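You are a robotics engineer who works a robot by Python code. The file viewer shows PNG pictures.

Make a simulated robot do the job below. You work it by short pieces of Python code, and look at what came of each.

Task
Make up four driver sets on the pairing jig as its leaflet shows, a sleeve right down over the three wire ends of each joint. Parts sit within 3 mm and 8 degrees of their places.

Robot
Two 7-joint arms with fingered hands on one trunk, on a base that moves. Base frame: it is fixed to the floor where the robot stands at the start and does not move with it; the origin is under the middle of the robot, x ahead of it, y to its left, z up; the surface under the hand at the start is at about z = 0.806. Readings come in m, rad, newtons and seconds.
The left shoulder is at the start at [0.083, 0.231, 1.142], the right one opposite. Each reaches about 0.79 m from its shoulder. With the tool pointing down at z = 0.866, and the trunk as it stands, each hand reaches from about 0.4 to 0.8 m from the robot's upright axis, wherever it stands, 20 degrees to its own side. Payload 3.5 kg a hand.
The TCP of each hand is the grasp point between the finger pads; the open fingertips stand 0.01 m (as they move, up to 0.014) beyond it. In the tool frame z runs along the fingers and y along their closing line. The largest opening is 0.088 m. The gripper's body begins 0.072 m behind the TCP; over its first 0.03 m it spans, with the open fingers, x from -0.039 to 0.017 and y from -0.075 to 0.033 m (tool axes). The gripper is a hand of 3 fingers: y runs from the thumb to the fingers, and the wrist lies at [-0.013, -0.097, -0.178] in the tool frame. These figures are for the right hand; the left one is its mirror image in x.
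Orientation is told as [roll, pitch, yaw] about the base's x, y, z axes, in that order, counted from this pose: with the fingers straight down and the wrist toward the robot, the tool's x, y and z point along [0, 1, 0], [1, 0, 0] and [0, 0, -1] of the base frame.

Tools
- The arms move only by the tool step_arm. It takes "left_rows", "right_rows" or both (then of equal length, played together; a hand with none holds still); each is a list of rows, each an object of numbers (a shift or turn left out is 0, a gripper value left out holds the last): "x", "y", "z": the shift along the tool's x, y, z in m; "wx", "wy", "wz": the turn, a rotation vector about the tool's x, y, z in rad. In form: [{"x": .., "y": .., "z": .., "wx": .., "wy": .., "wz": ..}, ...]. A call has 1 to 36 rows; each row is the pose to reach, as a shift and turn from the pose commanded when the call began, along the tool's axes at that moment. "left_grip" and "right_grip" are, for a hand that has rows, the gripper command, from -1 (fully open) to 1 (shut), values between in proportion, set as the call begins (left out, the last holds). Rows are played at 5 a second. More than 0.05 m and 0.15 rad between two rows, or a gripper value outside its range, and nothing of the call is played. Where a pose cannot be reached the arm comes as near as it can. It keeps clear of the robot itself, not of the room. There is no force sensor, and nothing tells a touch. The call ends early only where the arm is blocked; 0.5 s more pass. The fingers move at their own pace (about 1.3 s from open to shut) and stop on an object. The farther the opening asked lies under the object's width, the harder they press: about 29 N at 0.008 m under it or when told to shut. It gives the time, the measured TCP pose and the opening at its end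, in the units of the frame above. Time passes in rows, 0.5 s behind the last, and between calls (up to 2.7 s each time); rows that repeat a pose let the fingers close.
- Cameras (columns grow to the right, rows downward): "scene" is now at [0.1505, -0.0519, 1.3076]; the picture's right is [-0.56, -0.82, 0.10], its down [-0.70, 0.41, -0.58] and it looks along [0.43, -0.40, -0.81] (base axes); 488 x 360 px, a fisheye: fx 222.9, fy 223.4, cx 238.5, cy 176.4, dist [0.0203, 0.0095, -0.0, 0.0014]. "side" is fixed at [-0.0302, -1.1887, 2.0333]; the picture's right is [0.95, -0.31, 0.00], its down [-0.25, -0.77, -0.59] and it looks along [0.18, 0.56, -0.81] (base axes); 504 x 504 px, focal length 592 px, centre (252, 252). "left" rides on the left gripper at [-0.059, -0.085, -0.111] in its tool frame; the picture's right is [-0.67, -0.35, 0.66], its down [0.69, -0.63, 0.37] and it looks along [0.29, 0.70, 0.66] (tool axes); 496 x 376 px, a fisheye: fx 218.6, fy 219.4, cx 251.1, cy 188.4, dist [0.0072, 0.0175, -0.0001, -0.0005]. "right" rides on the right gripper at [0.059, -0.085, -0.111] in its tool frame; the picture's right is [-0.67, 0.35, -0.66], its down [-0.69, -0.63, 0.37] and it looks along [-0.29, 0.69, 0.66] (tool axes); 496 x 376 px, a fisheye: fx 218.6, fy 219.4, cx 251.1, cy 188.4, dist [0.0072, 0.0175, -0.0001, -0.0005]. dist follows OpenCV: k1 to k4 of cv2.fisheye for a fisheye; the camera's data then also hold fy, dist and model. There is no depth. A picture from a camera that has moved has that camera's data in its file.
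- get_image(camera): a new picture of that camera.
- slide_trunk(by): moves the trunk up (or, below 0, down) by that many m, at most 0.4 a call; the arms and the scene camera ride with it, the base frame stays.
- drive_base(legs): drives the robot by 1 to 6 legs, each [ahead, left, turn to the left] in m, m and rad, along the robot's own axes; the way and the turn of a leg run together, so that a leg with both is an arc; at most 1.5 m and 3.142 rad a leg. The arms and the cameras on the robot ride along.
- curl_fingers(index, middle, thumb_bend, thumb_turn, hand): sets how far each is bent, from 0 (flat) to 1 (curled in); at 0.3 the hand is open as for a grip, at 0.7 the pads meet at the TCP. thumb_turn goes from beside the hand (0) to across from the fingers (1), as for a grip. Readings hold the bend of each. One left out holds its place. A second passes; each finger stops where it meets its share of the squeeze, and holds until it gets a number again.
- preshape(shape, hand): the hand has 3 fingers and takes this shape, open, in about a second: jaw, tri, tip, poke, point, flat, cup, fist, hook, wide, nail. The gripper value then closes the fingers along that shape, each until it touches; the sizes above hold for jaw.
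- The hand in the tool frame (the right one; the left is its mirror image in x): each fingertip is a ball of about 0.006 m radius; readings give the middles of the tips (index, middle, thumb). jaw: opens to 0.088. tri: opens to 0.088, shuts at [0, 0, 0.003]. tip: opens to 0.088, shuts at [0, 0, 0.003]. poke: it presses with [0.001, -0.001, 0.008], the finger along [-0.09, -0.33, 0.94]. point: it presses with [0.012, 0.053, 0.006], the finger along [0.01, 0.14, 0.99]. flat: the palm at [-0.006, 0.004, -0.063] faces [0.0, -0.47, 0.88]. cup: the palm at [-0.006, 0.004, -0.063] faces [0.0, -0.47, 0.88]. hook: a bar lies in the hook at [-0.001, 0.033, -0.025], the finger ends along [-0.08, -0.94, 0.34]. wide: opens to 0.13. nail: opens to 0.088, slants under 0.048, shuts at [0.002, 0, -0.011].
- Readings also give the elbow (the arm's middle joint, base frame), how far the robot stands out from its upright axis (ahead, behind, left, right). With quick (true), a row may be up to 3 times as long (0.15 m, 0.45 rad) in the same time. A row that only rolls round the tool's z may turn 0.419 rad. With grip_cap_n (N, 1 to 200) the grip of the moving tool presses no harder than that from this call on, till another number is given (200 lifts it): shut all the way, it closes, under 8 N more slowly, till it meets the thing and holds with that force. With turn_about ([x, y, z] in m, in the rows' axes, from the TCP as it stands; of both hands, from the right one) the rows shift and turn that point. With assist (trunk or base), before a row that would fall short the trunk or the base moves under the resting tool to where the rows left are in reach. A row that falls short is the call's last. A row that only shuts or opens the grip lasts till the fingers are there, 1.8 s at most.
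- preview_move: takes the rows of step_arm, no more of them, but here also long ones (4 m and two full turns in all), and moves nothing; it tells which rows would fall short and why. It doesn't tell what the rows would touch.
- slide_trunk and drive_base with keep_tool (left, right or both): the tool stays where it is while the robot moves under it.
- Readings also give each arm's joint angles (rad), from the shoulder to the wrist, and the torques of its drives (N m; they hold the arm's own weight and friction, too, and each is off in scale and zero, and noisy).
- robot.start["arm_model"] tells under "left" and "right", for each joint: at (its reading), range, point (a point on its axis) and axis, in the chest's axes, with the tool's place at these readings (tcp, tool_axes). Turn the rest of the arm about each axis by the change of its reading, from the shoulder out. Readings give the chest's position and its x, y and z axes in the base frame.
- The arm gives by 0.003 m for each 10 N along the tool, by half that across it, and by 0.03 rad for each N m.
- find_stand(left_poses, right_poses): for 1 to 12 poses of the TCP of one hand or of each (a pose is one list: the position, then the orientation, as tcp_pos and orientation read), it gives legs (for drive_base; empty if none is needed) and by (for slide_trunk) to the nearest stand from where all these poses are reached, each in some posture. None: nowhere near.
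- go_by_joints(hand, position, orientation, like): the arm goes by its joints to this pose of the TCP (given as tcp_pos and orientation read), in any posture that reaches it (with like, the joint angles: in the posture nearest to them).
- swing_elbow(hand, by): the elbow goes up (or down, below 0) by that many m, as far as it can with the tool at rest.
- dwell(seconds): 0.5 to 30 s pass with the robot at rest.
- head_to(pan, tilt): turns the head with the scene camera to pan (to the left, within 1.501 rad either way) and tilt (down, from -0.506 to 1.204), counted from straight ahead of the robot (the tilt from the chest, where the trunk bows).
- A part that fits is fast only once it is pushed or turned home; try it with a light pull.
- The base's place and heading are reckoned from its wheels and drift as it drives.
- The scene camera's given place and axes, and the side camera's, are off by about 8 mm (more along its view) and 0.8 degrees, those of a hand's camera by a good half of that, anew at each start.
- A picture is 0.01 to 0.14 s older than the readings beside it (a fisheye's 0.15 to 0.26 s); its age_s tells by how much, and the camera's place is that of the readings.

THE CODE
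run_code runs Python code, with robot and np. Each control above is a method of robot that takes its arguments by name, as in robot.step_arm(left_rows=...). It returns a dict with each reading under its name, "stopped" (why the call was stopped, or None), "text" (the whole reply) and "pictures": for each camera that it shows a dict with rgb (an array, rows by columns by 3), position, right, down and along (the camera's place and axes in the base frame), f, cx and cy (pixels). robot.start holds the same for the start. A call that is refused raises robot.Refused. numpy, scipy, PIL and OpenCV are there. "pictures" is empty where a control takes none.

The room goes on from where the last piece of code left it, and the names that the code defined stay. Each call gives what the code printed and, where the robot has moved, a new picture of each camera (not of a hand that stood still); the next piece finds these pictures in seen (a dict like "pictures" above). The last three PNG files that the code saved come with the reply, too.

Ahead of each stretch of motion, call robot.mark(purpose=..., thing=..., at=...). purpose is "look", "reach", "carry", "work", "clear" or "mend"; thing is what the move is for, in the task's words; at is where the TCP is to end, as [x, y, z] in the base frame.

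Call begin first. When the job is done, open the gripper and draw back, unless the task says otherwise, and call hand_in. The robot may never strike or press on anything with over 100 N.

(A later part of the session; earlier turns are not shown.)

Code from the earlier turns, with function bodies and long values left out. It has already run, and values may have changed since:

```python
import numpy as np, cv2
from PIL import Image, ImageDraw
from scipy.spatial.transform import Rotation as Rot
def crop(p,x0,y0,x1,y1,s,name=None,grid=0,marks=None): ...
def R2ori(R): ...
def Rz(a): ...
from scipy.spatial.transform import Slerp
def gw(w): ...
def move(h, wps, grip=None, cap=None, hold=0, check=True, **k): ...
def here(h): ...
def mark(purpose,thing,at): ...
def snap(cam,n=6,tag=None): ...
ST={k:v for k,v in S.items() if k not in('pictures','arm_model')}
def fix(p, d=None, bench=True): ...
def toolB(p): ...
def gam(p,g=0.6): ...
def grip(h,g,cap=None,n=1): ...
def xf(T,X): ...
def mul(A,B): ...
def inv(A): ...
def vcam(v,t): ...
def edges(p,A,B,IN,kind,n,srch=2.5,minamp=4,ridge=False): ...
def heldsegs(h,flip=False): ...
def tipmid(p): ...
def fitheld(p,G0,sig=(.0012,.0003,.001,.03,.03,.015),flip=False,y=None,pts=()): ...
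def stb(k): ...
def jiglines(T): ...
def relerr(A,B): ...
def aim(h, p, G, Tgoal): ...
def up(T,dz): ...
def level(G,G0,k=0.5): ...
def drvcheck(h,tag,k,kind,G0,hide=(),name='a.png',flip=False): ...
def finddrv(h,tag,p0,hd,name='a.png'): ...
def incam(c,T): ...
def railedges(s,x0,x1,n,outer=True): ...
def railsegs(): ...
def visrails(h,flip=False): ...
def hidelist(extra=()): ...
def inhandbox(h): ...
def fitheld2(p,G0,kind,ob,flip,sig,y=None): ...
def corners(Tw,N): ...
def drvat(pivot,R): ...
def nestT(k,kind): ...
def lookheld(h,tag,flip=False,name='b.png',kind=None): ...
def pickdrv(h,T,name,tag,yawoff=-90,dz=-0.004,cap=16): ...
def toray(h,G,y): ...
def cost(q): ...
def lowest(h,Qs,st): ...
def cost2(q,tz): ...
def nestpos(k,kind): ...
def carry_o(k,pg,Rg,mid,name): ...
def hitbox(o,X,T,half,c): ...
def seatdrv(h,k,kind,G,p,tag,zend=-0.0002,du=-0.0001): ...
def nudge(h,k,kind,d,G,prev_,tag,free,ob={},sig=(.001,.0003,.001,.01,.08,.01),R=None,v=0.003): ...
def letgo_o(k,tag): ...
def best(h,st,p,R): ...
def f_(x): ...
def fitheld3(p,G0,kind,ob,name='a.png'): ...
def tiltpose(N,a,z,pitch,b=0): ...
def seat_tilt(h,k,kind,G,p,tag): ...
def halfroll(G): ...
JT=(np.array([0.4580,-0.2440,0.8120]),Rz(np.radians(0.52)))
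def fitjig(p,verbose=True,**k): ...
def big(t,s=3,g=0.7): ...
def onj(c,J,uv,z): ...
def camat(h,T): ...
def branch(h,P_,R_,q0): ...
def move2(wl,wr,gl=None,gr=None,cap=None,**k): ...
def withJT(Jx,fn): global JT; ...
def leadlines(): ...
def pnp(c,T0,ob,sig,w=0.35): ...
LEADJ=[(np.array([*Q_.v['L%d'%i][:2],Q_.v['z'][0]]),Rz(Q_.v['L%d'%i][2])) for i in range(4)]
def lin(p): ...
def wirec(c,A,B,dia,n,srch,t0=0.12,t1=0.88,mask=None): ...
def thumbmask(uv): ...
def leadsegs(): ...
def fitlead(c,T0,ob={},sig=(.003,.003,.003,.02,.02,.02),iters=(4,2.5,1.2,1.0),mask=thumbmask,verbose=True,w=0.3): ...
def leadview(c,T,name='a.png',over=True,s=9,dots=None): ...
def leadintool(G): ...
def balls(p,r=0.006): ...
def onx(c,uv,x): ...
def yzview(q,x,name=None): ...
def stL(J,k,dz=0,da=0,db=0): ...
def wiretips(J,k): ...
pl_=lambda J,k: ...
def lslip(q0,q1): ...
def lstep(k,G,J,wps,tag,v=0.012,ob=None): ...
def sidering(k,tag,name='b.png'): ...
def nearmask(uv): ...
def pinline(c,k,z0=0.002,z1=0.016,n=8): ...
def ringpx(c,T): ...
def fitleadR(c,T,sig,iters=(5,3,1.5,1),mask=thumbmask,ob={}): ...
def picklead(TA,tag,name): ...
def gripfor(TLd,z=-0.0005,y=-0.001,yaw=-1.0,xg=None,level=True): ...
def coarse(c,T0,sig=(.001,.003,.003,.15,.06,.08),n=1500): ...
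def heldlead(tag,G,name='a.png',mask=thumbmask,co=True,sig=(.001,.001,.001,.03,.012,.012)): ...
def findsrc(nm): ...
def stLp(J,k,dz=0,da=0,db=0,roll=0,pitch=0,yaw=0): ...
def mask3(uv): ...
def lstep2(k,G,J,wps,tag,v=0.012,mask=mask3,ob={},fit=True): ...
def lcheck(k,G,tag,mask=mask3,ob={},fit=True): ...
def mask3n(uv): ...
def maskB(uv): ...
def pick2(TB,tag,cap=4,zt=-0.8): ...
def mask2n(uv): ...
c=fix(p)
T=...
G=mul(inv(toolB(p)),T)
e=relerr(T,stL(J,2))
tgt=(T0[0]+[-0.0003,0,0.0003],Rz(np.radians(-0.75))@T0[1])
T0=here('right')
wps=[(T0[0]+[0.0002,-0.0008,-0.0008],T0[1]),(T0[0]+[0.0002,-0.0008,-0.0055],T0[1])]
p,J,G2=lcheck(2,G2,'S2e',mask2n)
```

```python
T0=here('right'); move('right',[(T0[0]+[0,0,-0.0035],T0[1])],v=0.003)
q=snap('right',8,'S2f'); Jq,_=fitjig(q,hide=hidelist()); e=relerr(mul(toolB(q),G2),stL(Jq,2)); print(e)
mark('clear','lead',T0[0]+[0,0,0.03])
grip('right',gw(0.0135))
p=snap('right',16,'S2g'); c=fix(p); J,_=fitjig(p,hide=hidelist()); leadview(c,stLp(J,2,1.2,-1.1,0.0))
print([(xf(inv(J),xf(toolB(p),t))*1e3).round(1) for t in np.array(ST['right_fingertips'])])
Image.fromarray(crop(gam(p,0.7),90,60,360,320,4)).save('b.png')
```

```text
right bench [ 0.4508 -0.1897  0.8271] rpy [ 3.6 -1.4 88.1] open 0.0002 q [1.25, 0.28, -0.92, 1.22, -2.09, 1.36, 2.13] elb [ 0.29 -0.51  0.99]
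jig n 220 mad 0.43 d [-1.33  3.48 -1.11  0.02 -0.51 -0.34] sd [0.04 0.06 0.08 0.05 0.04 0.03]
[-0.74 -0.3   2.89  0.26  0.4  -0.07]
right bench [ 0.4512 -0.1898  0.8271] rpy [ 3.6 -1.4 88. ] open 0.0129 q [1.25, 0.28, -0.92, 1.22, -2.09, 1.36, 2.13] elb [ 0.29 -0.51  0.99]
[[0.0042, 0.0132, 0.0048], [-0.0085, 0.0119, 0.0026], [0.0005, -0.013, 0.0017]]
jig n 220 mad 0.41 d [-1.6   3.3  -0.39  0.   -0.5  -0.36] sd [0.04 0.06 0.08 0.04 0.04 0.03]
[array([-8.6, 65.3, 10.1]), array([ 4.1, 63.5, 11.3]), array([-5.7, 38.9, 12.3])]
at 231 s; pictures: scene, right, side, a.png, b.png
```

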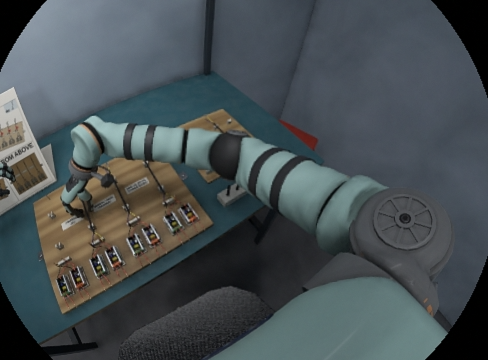

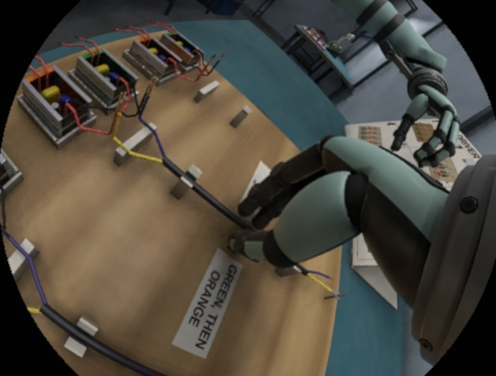

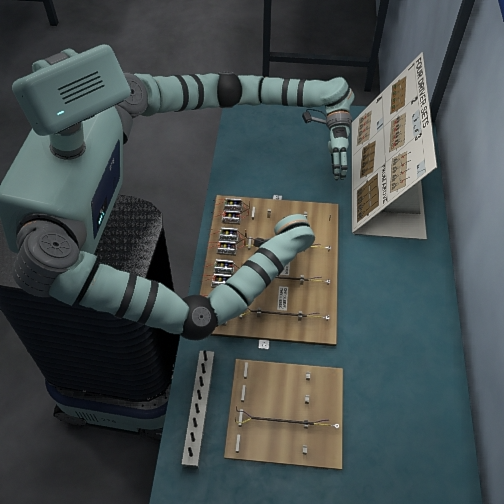

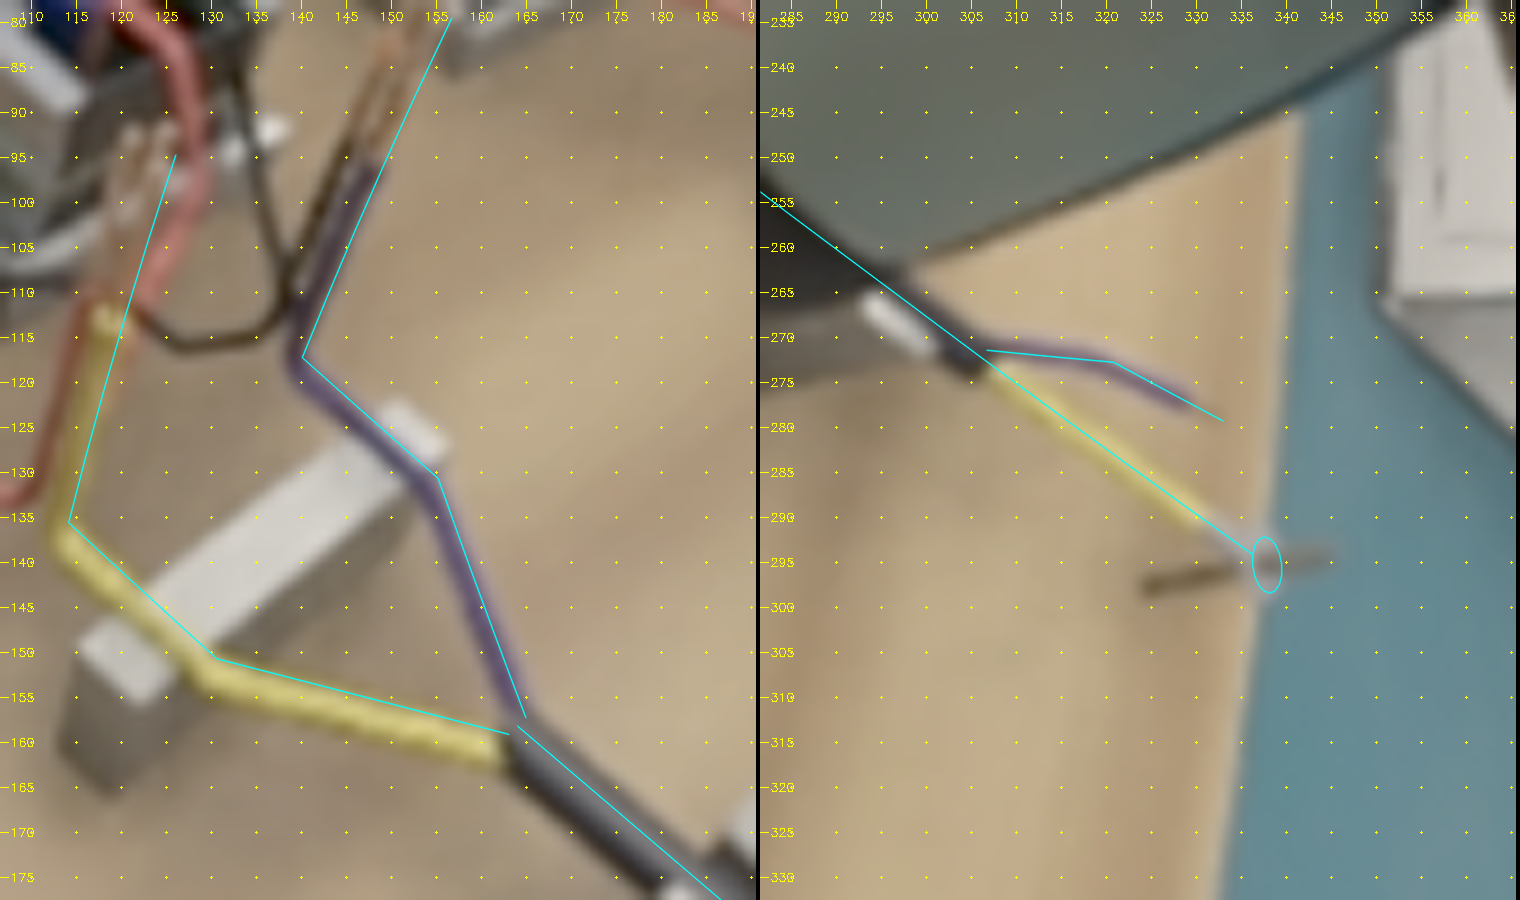

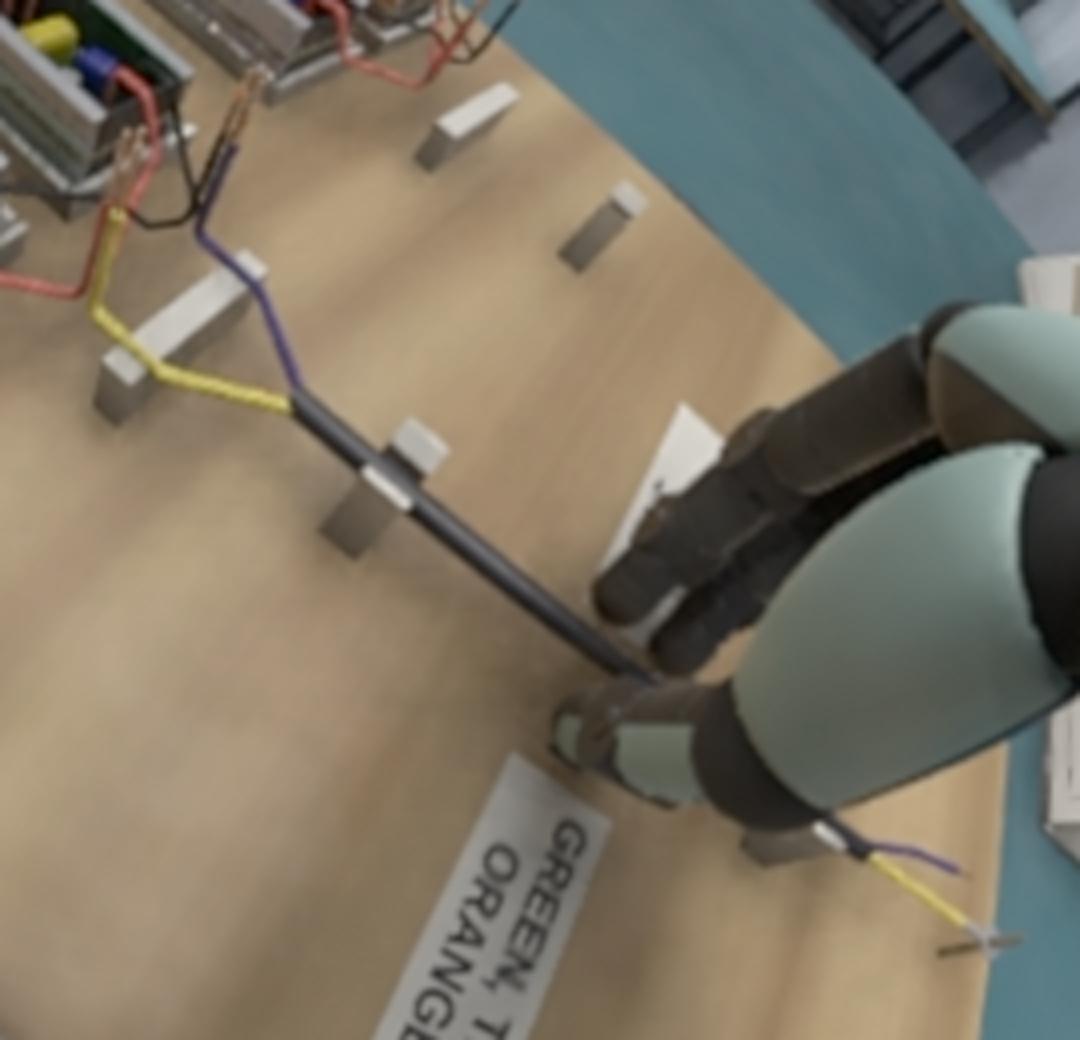

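```python
T0=here('right'); TA=mul(JT,LEADJ[2]); TA=(TA[0]+[0,0.001,0.001],TA[1]); tg=gripfor(TA,z=-0.0008,y=-0.0007); sl=Slerp([0,1],Rot.from_matrix([T0[1],tg[1]]))
wps=[(T0[0]+[0,0,0.018],T0[1]),(T0[0]+[0.001,-0.02,0.036],sl(0.05).as_matrix()),(tg[0]+[-0.003,0.05,0.042],sl(0.95).as_matrix()),(tg[0]+[0,0,0.020],tg[1])]
mark('reach','lead',tg[0])
move('right',wps,v=0.04,grip=gw(0.017))
p=snap('right',16,'L3a'); c=fix(p)
TB,uv=fitleadR(c,TA,(.003,.003,.003,.005,.003,.008),iters=(6,4,2,1)); G=mul(inv(toolB(p)),TB); leadintool(G); leadview(c,TB,dots=uv); print(relerr(TB,TA))
```

```text
right bench [ 0.4786 -0.645   0.8415] rpy [ 0.  -0.2 89.5] open 0.0177 q [1.08, 1.06, -0.82, 1.0, -1.7, 1.78, 1.01] elb [ 0.2  -0.73  1.05]
ring px [315.5 298.6] 31.3
lead n 47 rms/sig 0.82 d [-0.14  0.28 -0.44  0.03  0.01 -0.01] sd [0.14 0.18 0.27 0.27 0.15 0.11] {'ring': [0.1, -0.1]}
grip point in tool [-2.2   1.11 18.55] turn [ 0.15 -0.07 -1.08] ring [-114.18    3.23   18.42]
[ 0.58  1.56  0.88  0.   -0.04  0.1 ]
at 235 s; pictures: scene, right, side, a.png
```

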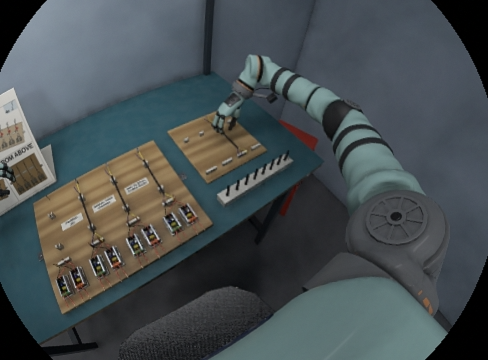

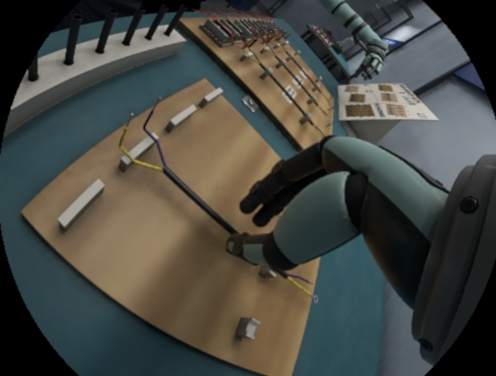

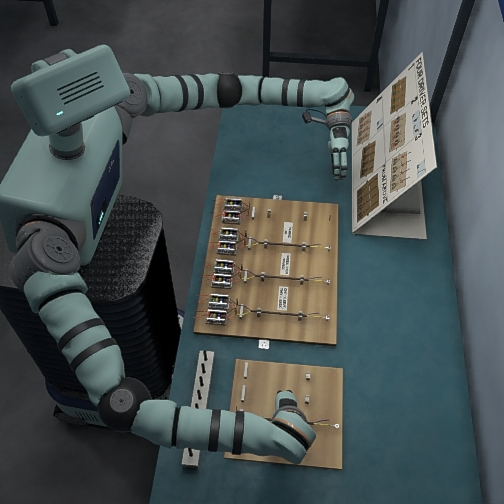

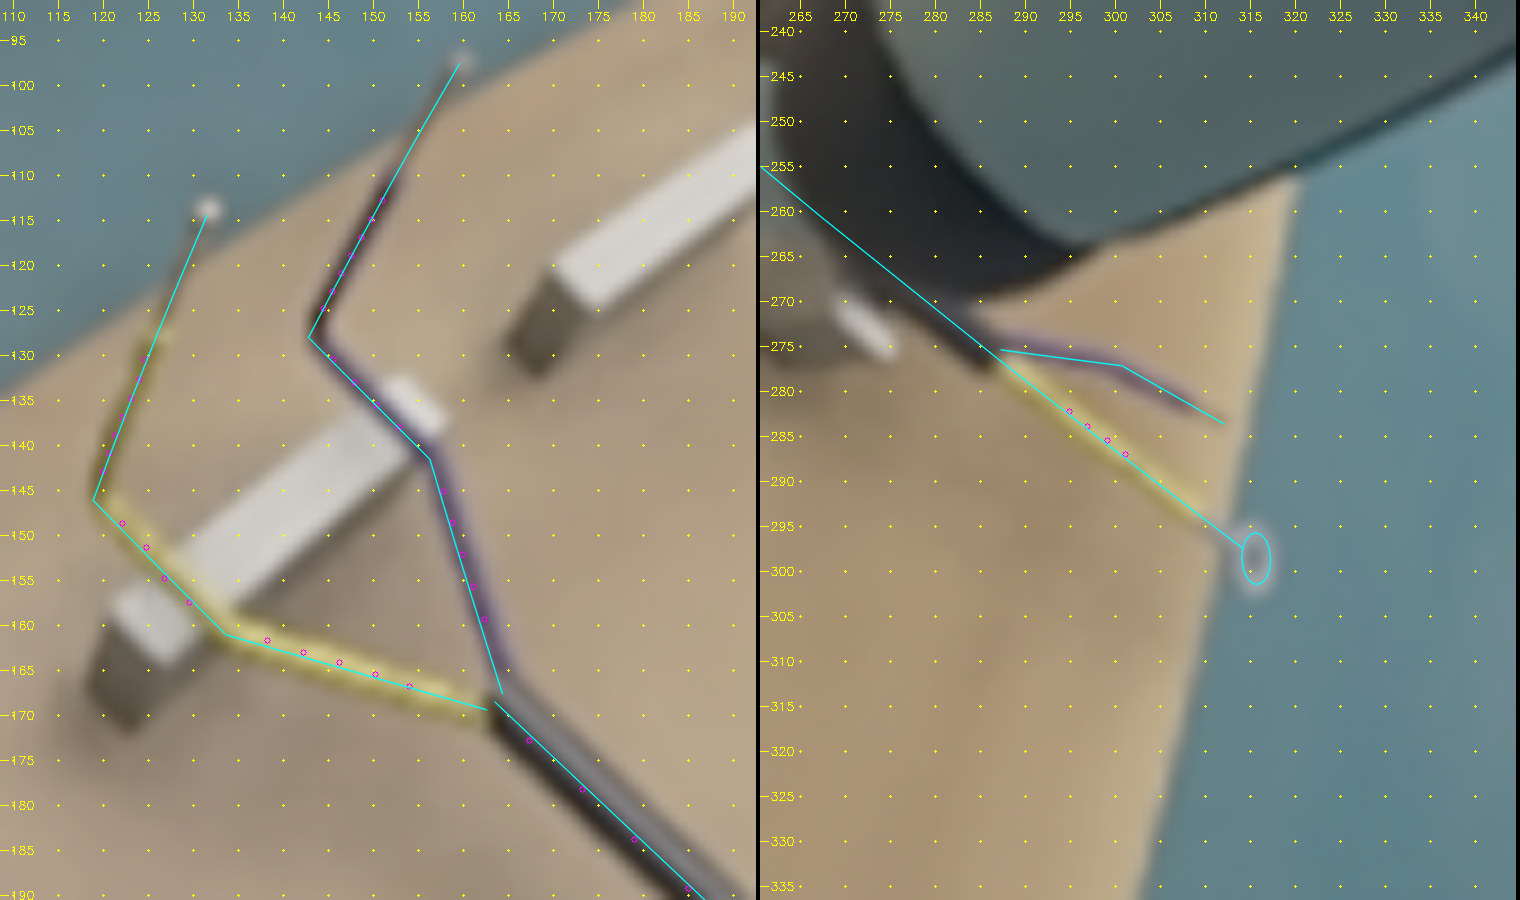

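```python
p,G=pick2(TB,'L3',cap=4,zt=-0.6)
for dz in (50,12,3):
    Tt=mul(stLp(JT,1,dz,0,0,0,0.5),inv(G)); print(Tt[0],np.degrees(R2ori(Tt[1])),branch('right',Tt[0],Tt[1],np.array([1.27,0.28,-0.92,1.22,-2.08,1.38,2.11])))
```

```text
right bench [ 0.4804 -0.6426  0.8224] rpy [ 0.  -0.3 89.5] open 0.0177 q [1.06, 1.02, -0.83, 0.96, -1.7, 1.75, 0.99] elb [ 0.2  -0.72  1.05]
ring px [331.  299.6] 29.8
lead n 48 rms/sig 0.84 d [-0.15  0.43 -0.55  0.16  0.09  0.08] sd [0.16 0.18 0.24 0.28 0.14 0.12] {'ring': [0.1, 0.0]}
grip point in tool [-0.52 -2.69 -0.65] turn [ 0.03  0.06 -1.18] ring [-112.5    -0.37   -0.54]
right bench [ 0.4788 -0.6454  0.8216] rpy [ 0.   0.3 89.5] open 0.0177 q [1.06, 1.03, -0.83, 0.97, -1.7, 1.74, 1.0] elb [ 0.2  -0.73  1.04]
ring px [331.3 297.4] 29.8
lead n 43 rms/sig 0.82 d [-0.26  0.6  -0.83  0.1   0.11  0.07] sd [0.16 0.19 0.25 0.27 0.14 0.12] {'ring': [0.1, -0.0]}
grip point in tool [-1.41 -0.2  -0.22] turn [-0.59  0.13 -1.3 ] ring [-1.1338e+02  2.3400e+00  2.0000e-02]
right bench [ 0.4798 -0.6455  0.8219] rpy [ 0.2  0.3 89.5] open 0.0003 q [1.06, 1.03, -0.83, 0.97, -1.7, 1.74, 1.0] elb [ 0.2  -0.72  1.04]
[[0.0049, 0.0038, 0.0047], [-0.0088, 0.0072, 0.0031], [-0.0015, -0.0086, 0.0027]]
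ring px [333.7 290.4] 27.3
lead n 47 rms/sig 0.96 d [ 0.26 -0.71  1.01 -0.83 -0.15 -0.11] sd [0.17 0.21 0.33 0.62 0.19 0.14] {'ring': [0.0, -0.1]}
grip point in tool [-1.86 -3.01  0.25] turn [-4.01 -0.58 -6.44] ring [-113.14    9.51   -1.32]
[ 0.45030746 -0.09063746  0.87653686] [ 0.84889657  4.08983264 84.12414677] (array([ 1.59,  0.03, -1.12,  0.88, -1.96,  1.24,  2.33]), np.float64(0.43))
[ 0.45030746 -0.09063746  0.83853686] [ 0.84889657  4.08983264 84.12414677] (array([ 1.57,  0.  , -1.23,  0.81, -1.85,  1.13,  2.31]), np.float64(0.4))
[ 0.45030746 -0.09063746  0.82953686] [ 0.84889657  4.08983264 84.12414677] (array([ 1.6 ,  0.  , -1.33,  0.79, -1.71,  1.06,  2.31]), np.float64(0.41))
at 238 s; pictures: scene, right, side, a.png
```

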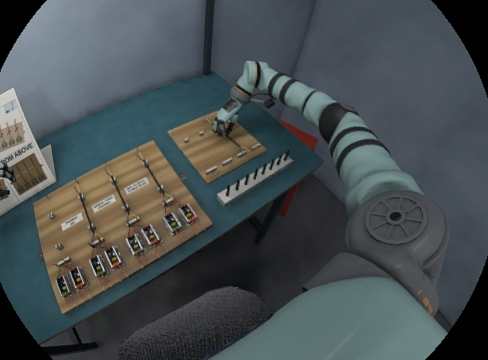

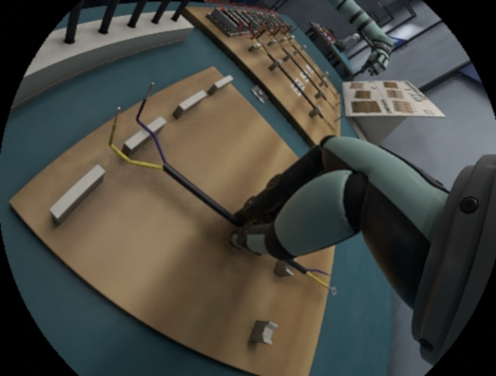

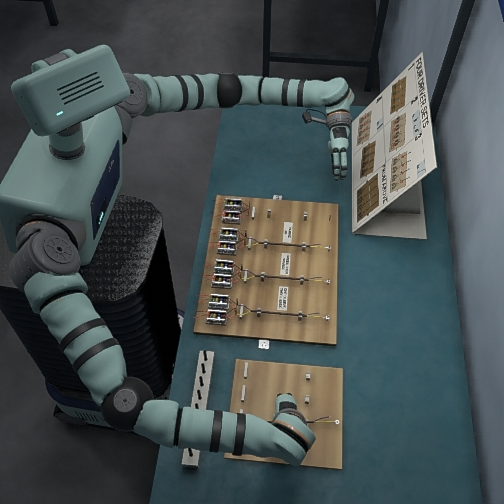

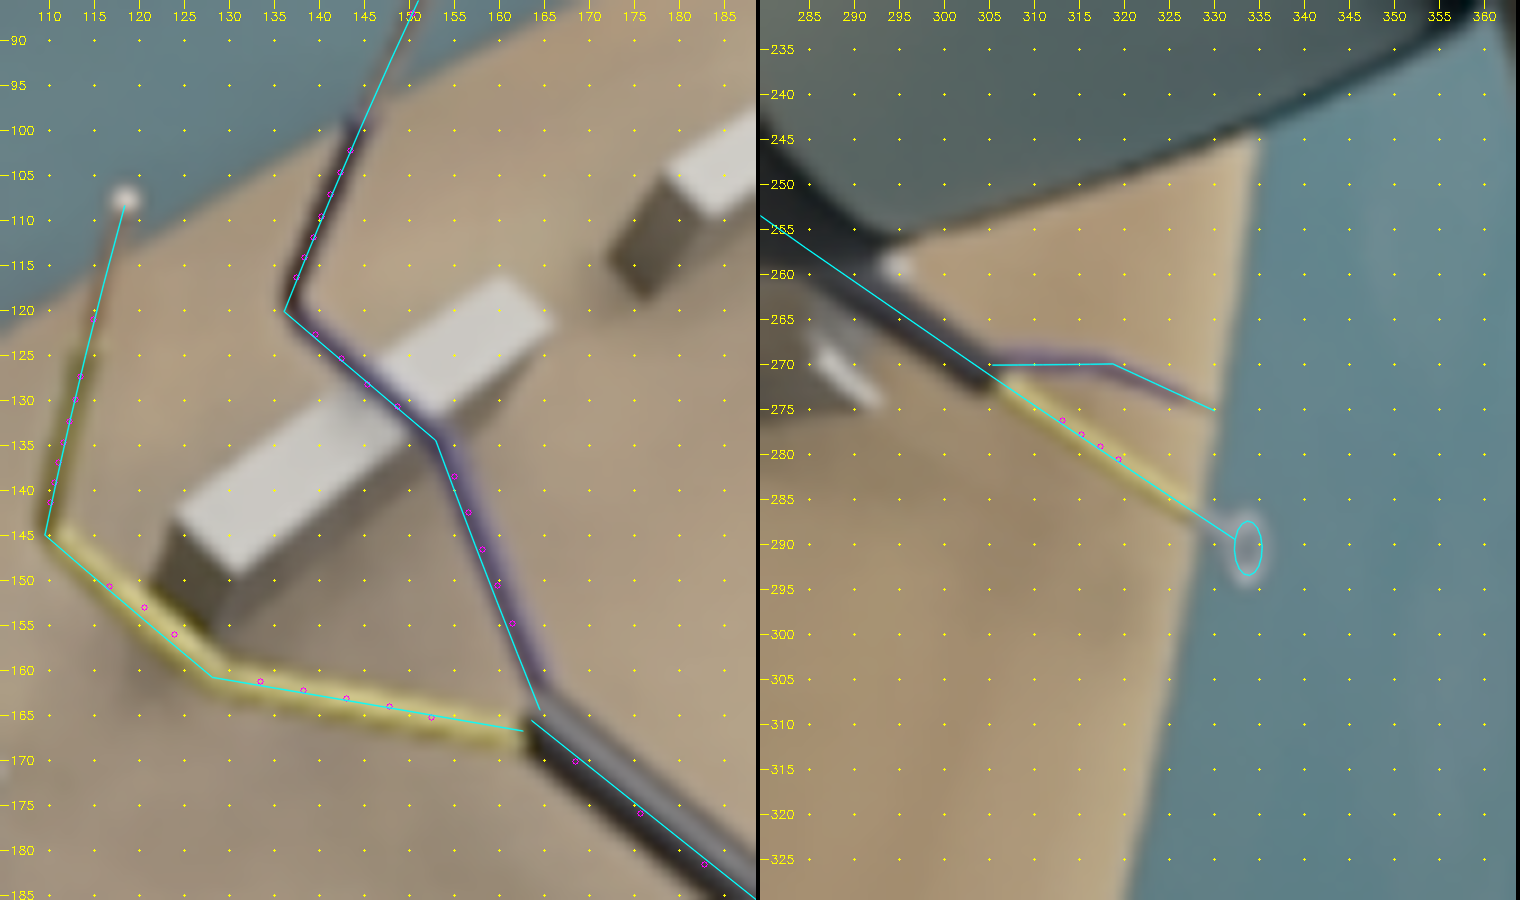

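```python
T0=here('right'); Tt=mul(stLp(JT,1,52,7,0,0,0.5),inv(G)); mark('carry','lead',Tt[0])
move('right',[(T0[0]+[0,0,0.012],T0[1]),(T0[0]+[0,0.006,0.026],T0[1])],v=0.015)
p=snap('right',16,'L3d'); c=fix(p); TC=coarse(c,mul(toolB(p),G)); TC,uv=fitleadR(c,TC,(.001,.001,.001,.03,.012,.012),iters=(2,1.5,1)); G=mul(inv(toolB(p)),TC); leadintool(G); leadview(c,TC,dots=uv); print(ST['right_fingertips'])
```

```text
right bench [ 0.4782 -0.6388  0.8494] rpy [ 0.   0.2 89.5] open 0.0003 q [1.08, 1.07, -0.82, 1.04, -1.7, 1.77, 1.05] elb [ 0.2  -0.73  1.05]
ring px [334.9 283.5] 33.3
lead n 51 rms/sig 0.66 d [ 0.09 -0.36  0.57 -0.37 -0.37 -0.21] sd [0.14 0.19 0.32 0.54 0.18 0.12] {'ring': [0.0, -0.1]}
grip point in tool [-2.31 -2.73  0.14] turn [ -2.11  -0.76 -10.  ] ring [-112.6    16.68   -1.69]
[[0.0049, 0.0038, 0.0047], [-0.0088, 0.0072, 0.0031], [-0.0015, -0.0086, 0.0027]]
at 239 s; pictures: scene, right, side, a.png
```

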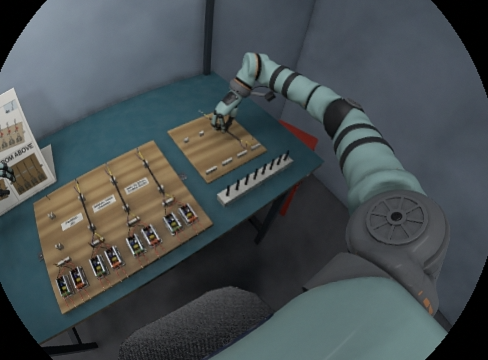

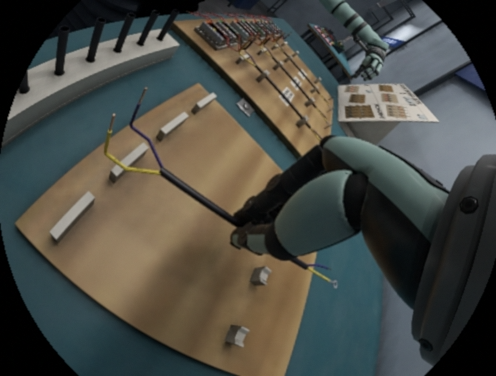

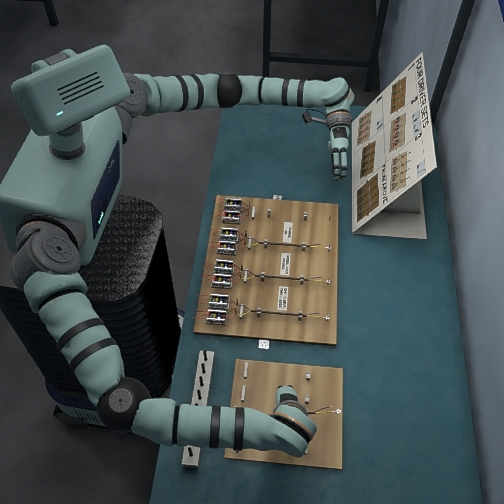

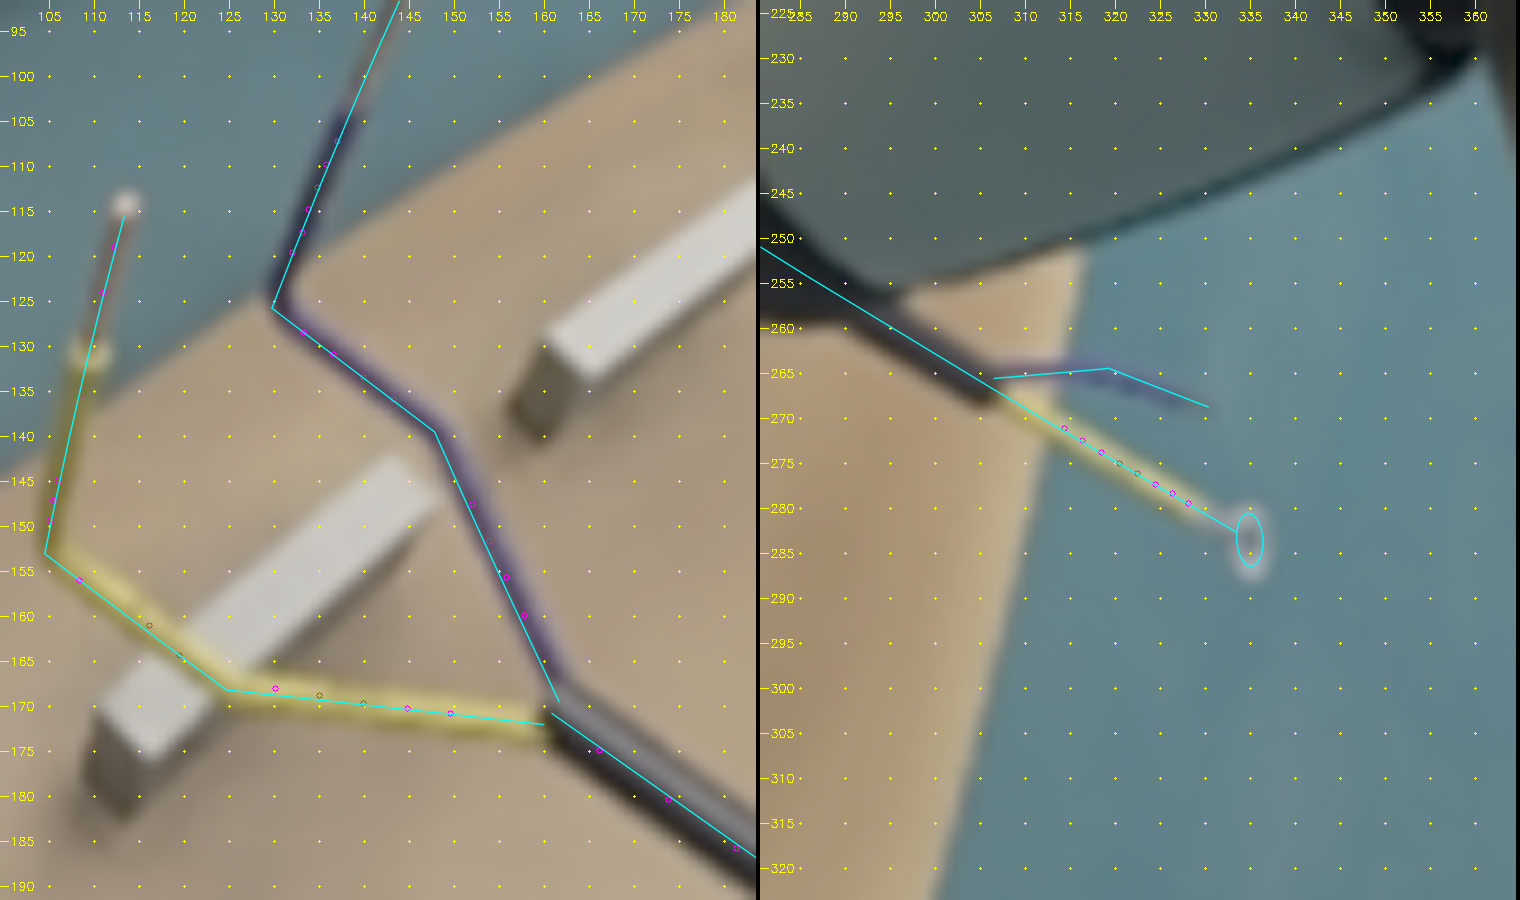

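```python
T0=here('right'); Tt=mul(stLp(JT,1,50,6,0,0,0.5),inv(G)); sl=Slerp([0,1],Rot.from_matrix([T0[1],Tt[1]]))
print(Tt[0],np.degrees(R2ori(Tt[1])),branch('right',Tt[0],Tt[1],np.array([1.27,0.28,-0.92,1.22,-2.08,1.38,2.11])))
wps=[(np.array([T0[0][0]-0.001,T0[0][1]+0.07,0.878]),sl(0.2).as_matrix()),(np.array([0.469,-0.17,0.883]),sl(0.9).as_matrix()),Tt]
move('right',wps,v=0.034,w=0.06)
p=snap('right',16,'S1a'); c=fix(p); T=coarse(c,mul(toolB(p),G)); T,uv=fitleadR(c,T,(.001,.001,.001,.03,.012,.012),iters=(2,1.5,1)); leadview(c,T,dots=uv); print(np.array(ST['right_fingertips']))
Gn=mul(inv(toolB(p)),T); leadintool(Gn); J,_=fitjig(p,hide=hidelist()); print(relerr(T,stL(J,1)))
```

```text
[ 0.45601704 -0.09069905  0.87655584] [ 1.06580103  2.2509245  80.5526282 ] (array([ 1.57,  0.05, -1.12,  0.91, -1.97,  1.19,  2.41]), np.float64(0.45))
right bench [ 0.4549 -0.092   0.8754] rpy [ 1.1  2.3 80.6] open 0.0003 q [1.48, 0.03, -0.95, 0.99, -2.22, 1.33, 2.4] elb [ 0.29 -0.42  1.03]
ring px [334.2 285.9] 45.9
lead n 48 rms/sig 1.22 d [ 0.04 -0.49  0.79 -0.69 -0.54 -0.31] sd [0.14 0.24 0.39 0.65 0.23 0.14] {'ring': [-0.1, 0.0]}
[[ 0.0049  0.0038  0.0047]
 [-0.0088  0.0072  0.0031]
 [ 0.0001 -0.0088  0.0028]]
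grip point in tool [-2.14 -2.43  0.15] turn [-1.41 -0.53 -8.56] ring [-112.89   14.22   -1.09]
jig n 186 mad 0.29 d [-1.22  0.55  1.05 -0.26 -0.26 -0.24] sd [0.04 0.06 0.15 0.09 0.06 0.04]
[ 6.21 -3.43 45.97 -0.48  1.06 -1.16]
at 243 s; pictures: scene, right, side, a.png
```

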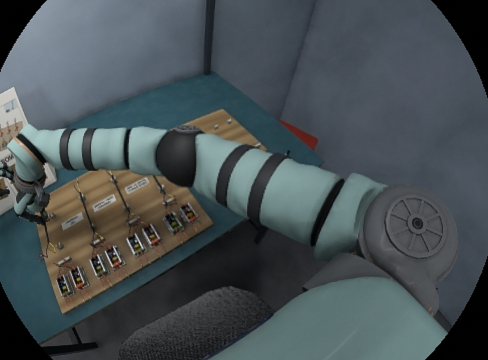

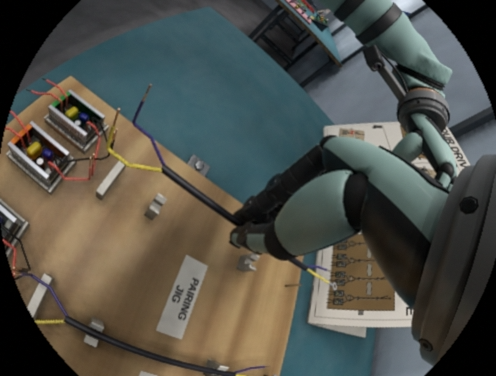

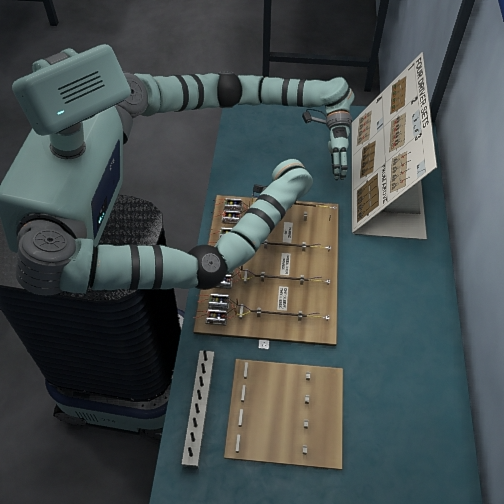

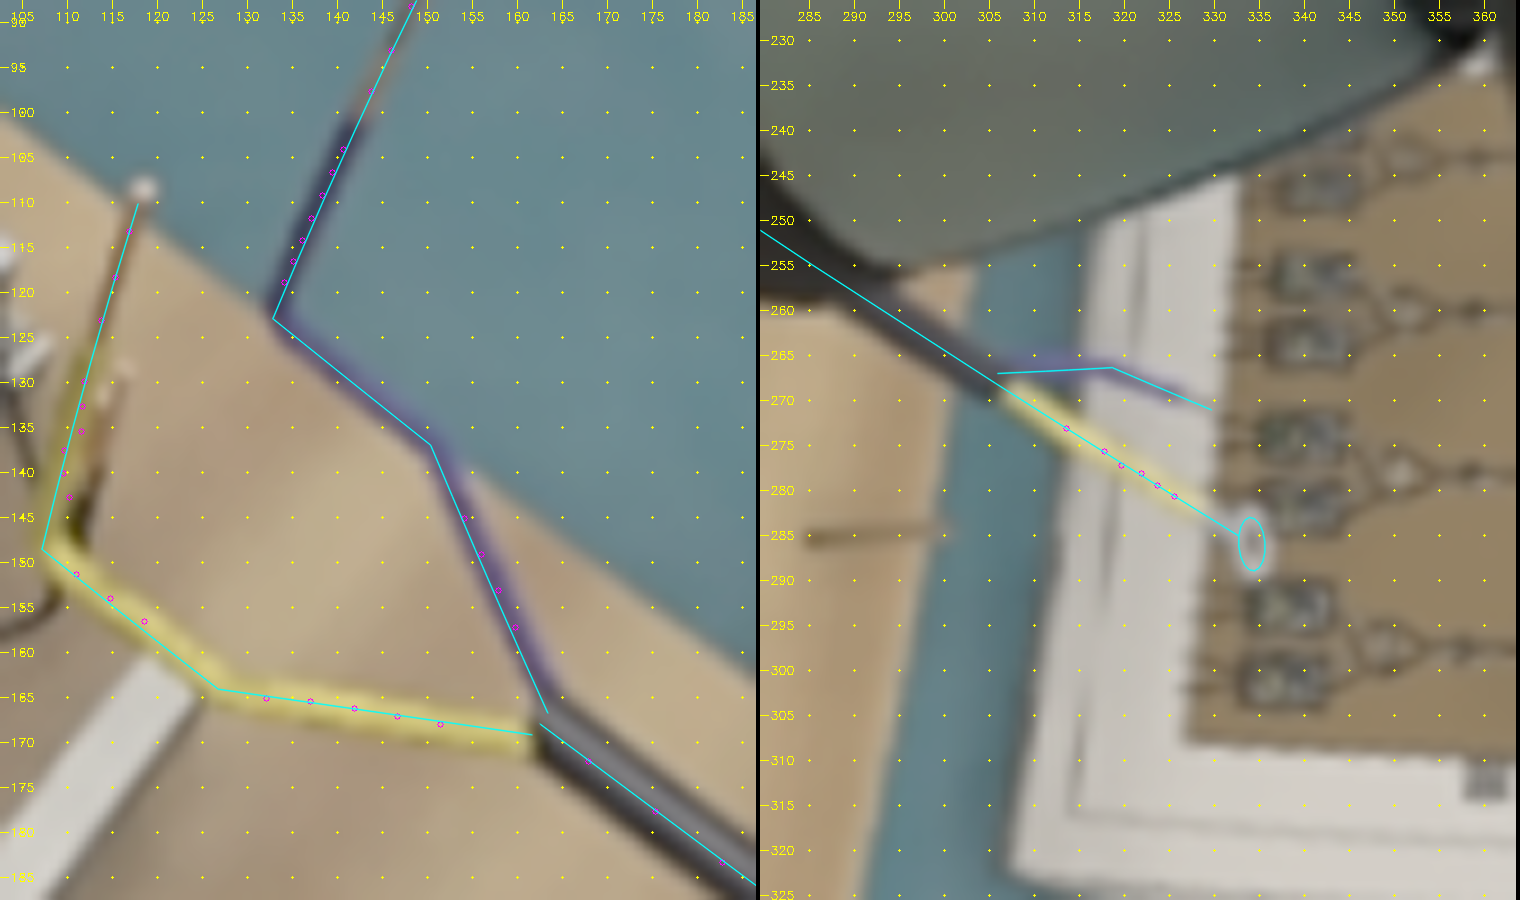

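```python
G=Gn
def mask1n(uv): return thumbmask(uv) or (uv[1]<131 and uv[0]<155) or (uv[0]<120 and uv[1]<160)
p,J,G2=lstep2(1,G,J,[(36,2.8,0,0,0.5),(22,1.2,0,0,0.5),(13,-0.2,0,0,0.5)],'S1b',mask=mask1n)
```

```text
right bench [ 0.4488 -0.0923  0.8397] rpy [ 1.   2.  81.6] open 0.0003 q [1.41, 0.01, -0.97, 0.97, -2.23, 1.27, 2.37] elb [ 0.28 -0.42  1.02]
jig n 162 mad 0.26 d [-1.15  0.49  0.11 -0.45 -0.17 -0.3 ] sd [0.04 0.06 0.12 0.07 0.05 0.04]
no slip [-0.09 -1.43 11.99 -0.    0.78 -0.13]
ring px [333.9 286.1] 38.9
lead n 29 rms/sig 0.77 d [ 0.    0.18 -0.26 -0.05  0.22  0.15] sd [0.23 0.32 0.5  0.92 0.28 0.18] {'ring': [0.0, 0.0]}
grip point in tool [-2.32 -2.16  0.37] turn [-1.28 -0.48 -8.38] ring [-113.12   14.15   -0.76]
refit [ 0.12 -1.54 11.65 -0.13  0.83 -0.31]
side: ring pred [330.4  214.34] pin [[329.35, 219.93], [329.89, 216.7], [330.26, 214.52]]
left: ring pred [328.   234.84] pin [[340.91, 247.67], [334.32, 241.41], [329.68, 237.02]]
at 245 s; pictures: scene, right, side, a.png, b.png
```

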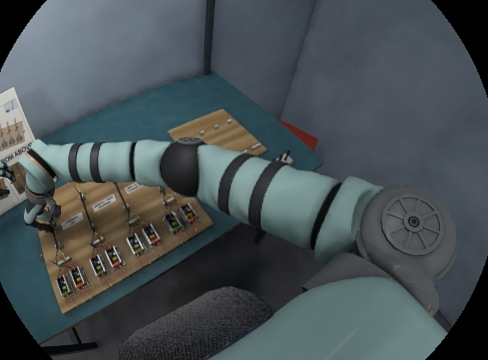

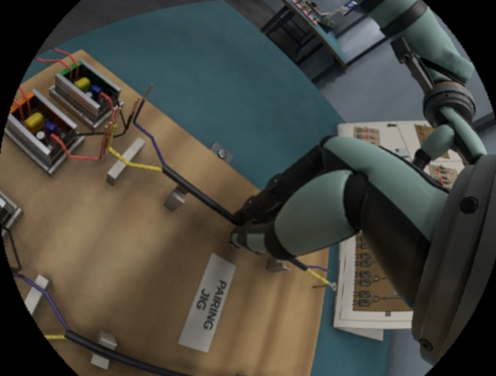

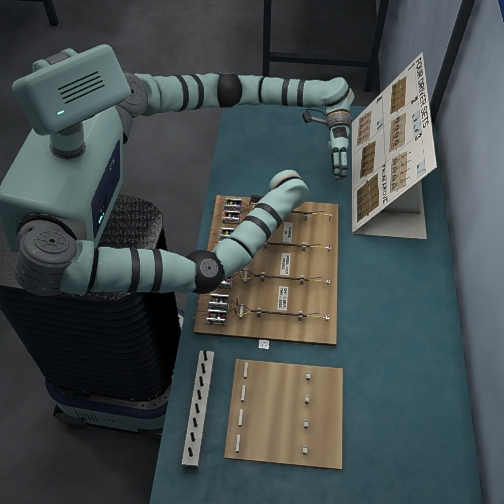

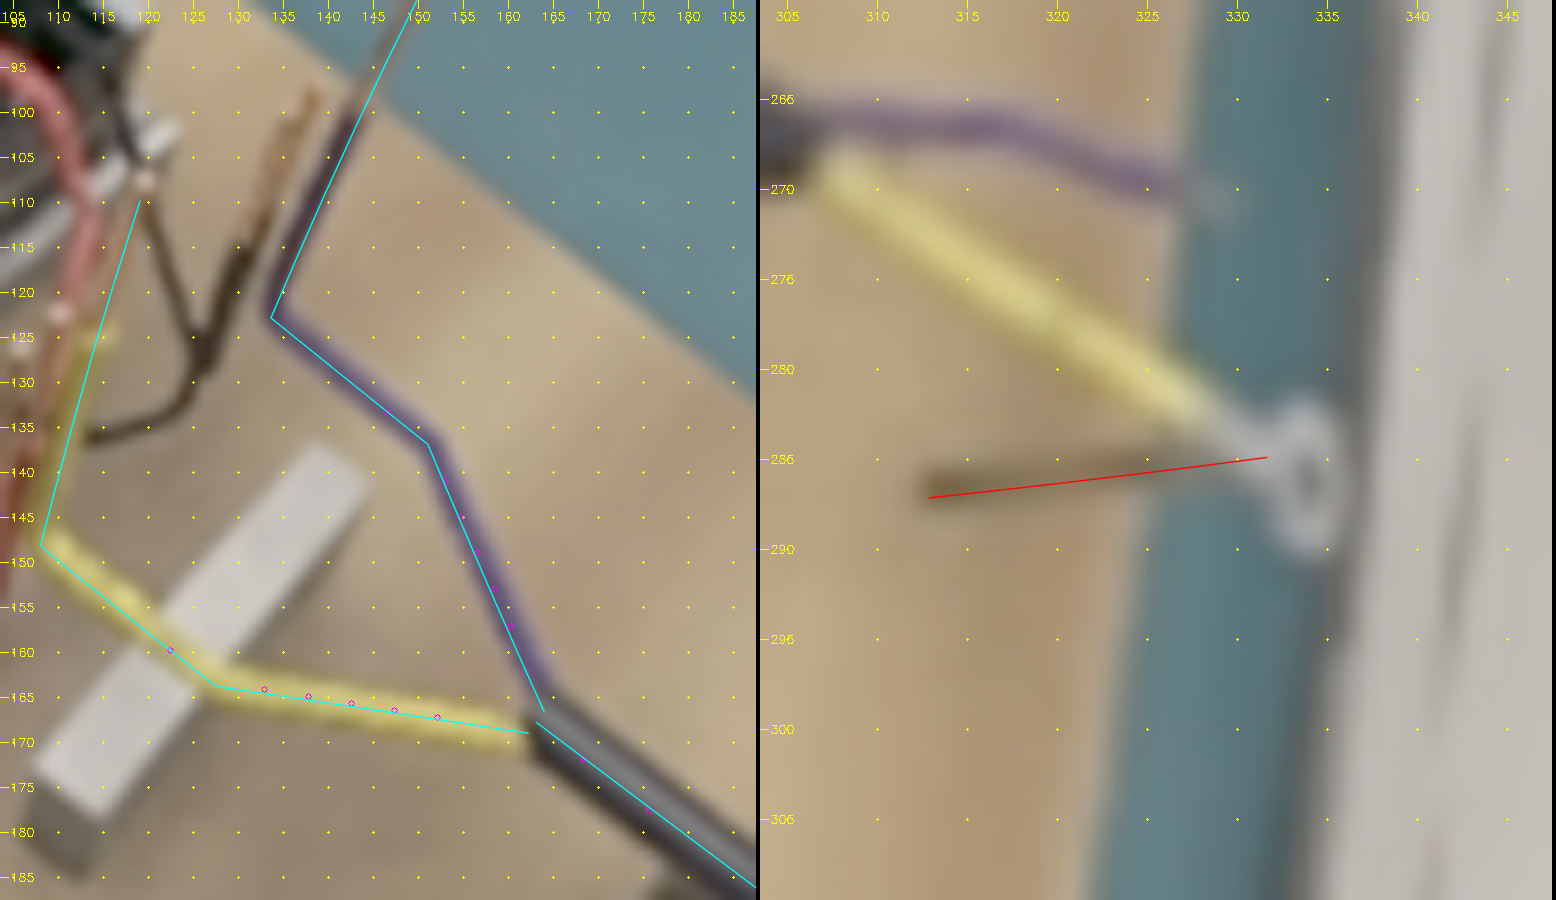

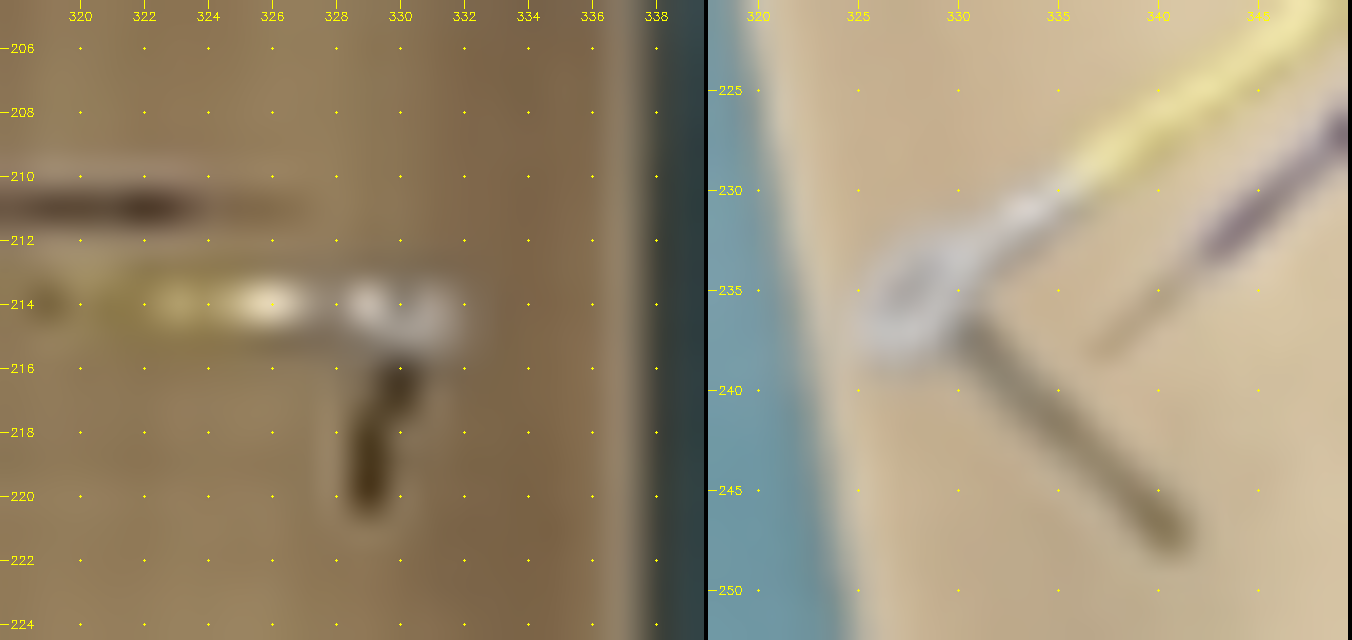

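```python
T0=here('right'); tgt=(T0[0]+[-0.0004,0.0013,-0.0008],Rz(np.radians(0.25))@T0[1])
move('right',[tgt],v=0.004)
p,J,G2=lcheck(1,G2,'S1c',mask1n)
```

```text
right bench [ 0.4482 -0.0884  0.8406] rpy [ 0.3  1.8 82. ] open 0.0003 q [1.41, 0.01, -0.97, 0.98, -2.23, 1.26, 2.37] elb [ 0.28 -0.42  1.02]
jig n 158 mad 0.26 d [-1.52  3.35  1.31 -0.37 -0.26 -0.34] sd [0.04 0.06 0.11 0.07 0.05 0.04]
no slip [ 0.05  0.68 12.4  -0.09  0.19  0.22]
ring px [333.9 287.3] 38.4
lead n 28 rms/sig 0.74 d [ 0.05  0.14 -0.21 -0.41 -0.12 -0.1 ] sd [0.23 0.32 0.49 0.92 0.28 0.18] {'ring': [0.0, -0.0]}
grip point in tool [-2.27 -1.86  0.51] turn [-0.6  -0.72 -7.58] ring [-113.28   12.91   -0.97]
refit [ 4.000e-02 -5.700e-01  1.264e+01 -7.900e-01 -1.000e-02 -5.700e-01]
side: ring pred [330.41 213.8 ] pin [[329.35, 219.93], [329.89, 216.7], [330.26, 214.52]]
left: ring pred [327.64 234.9 ] pin [[340.89, 247.69], [334.3, 241.43], [329.66, 237.04]]
at 245 s; pictures: scene, side, a.png, b.png
```

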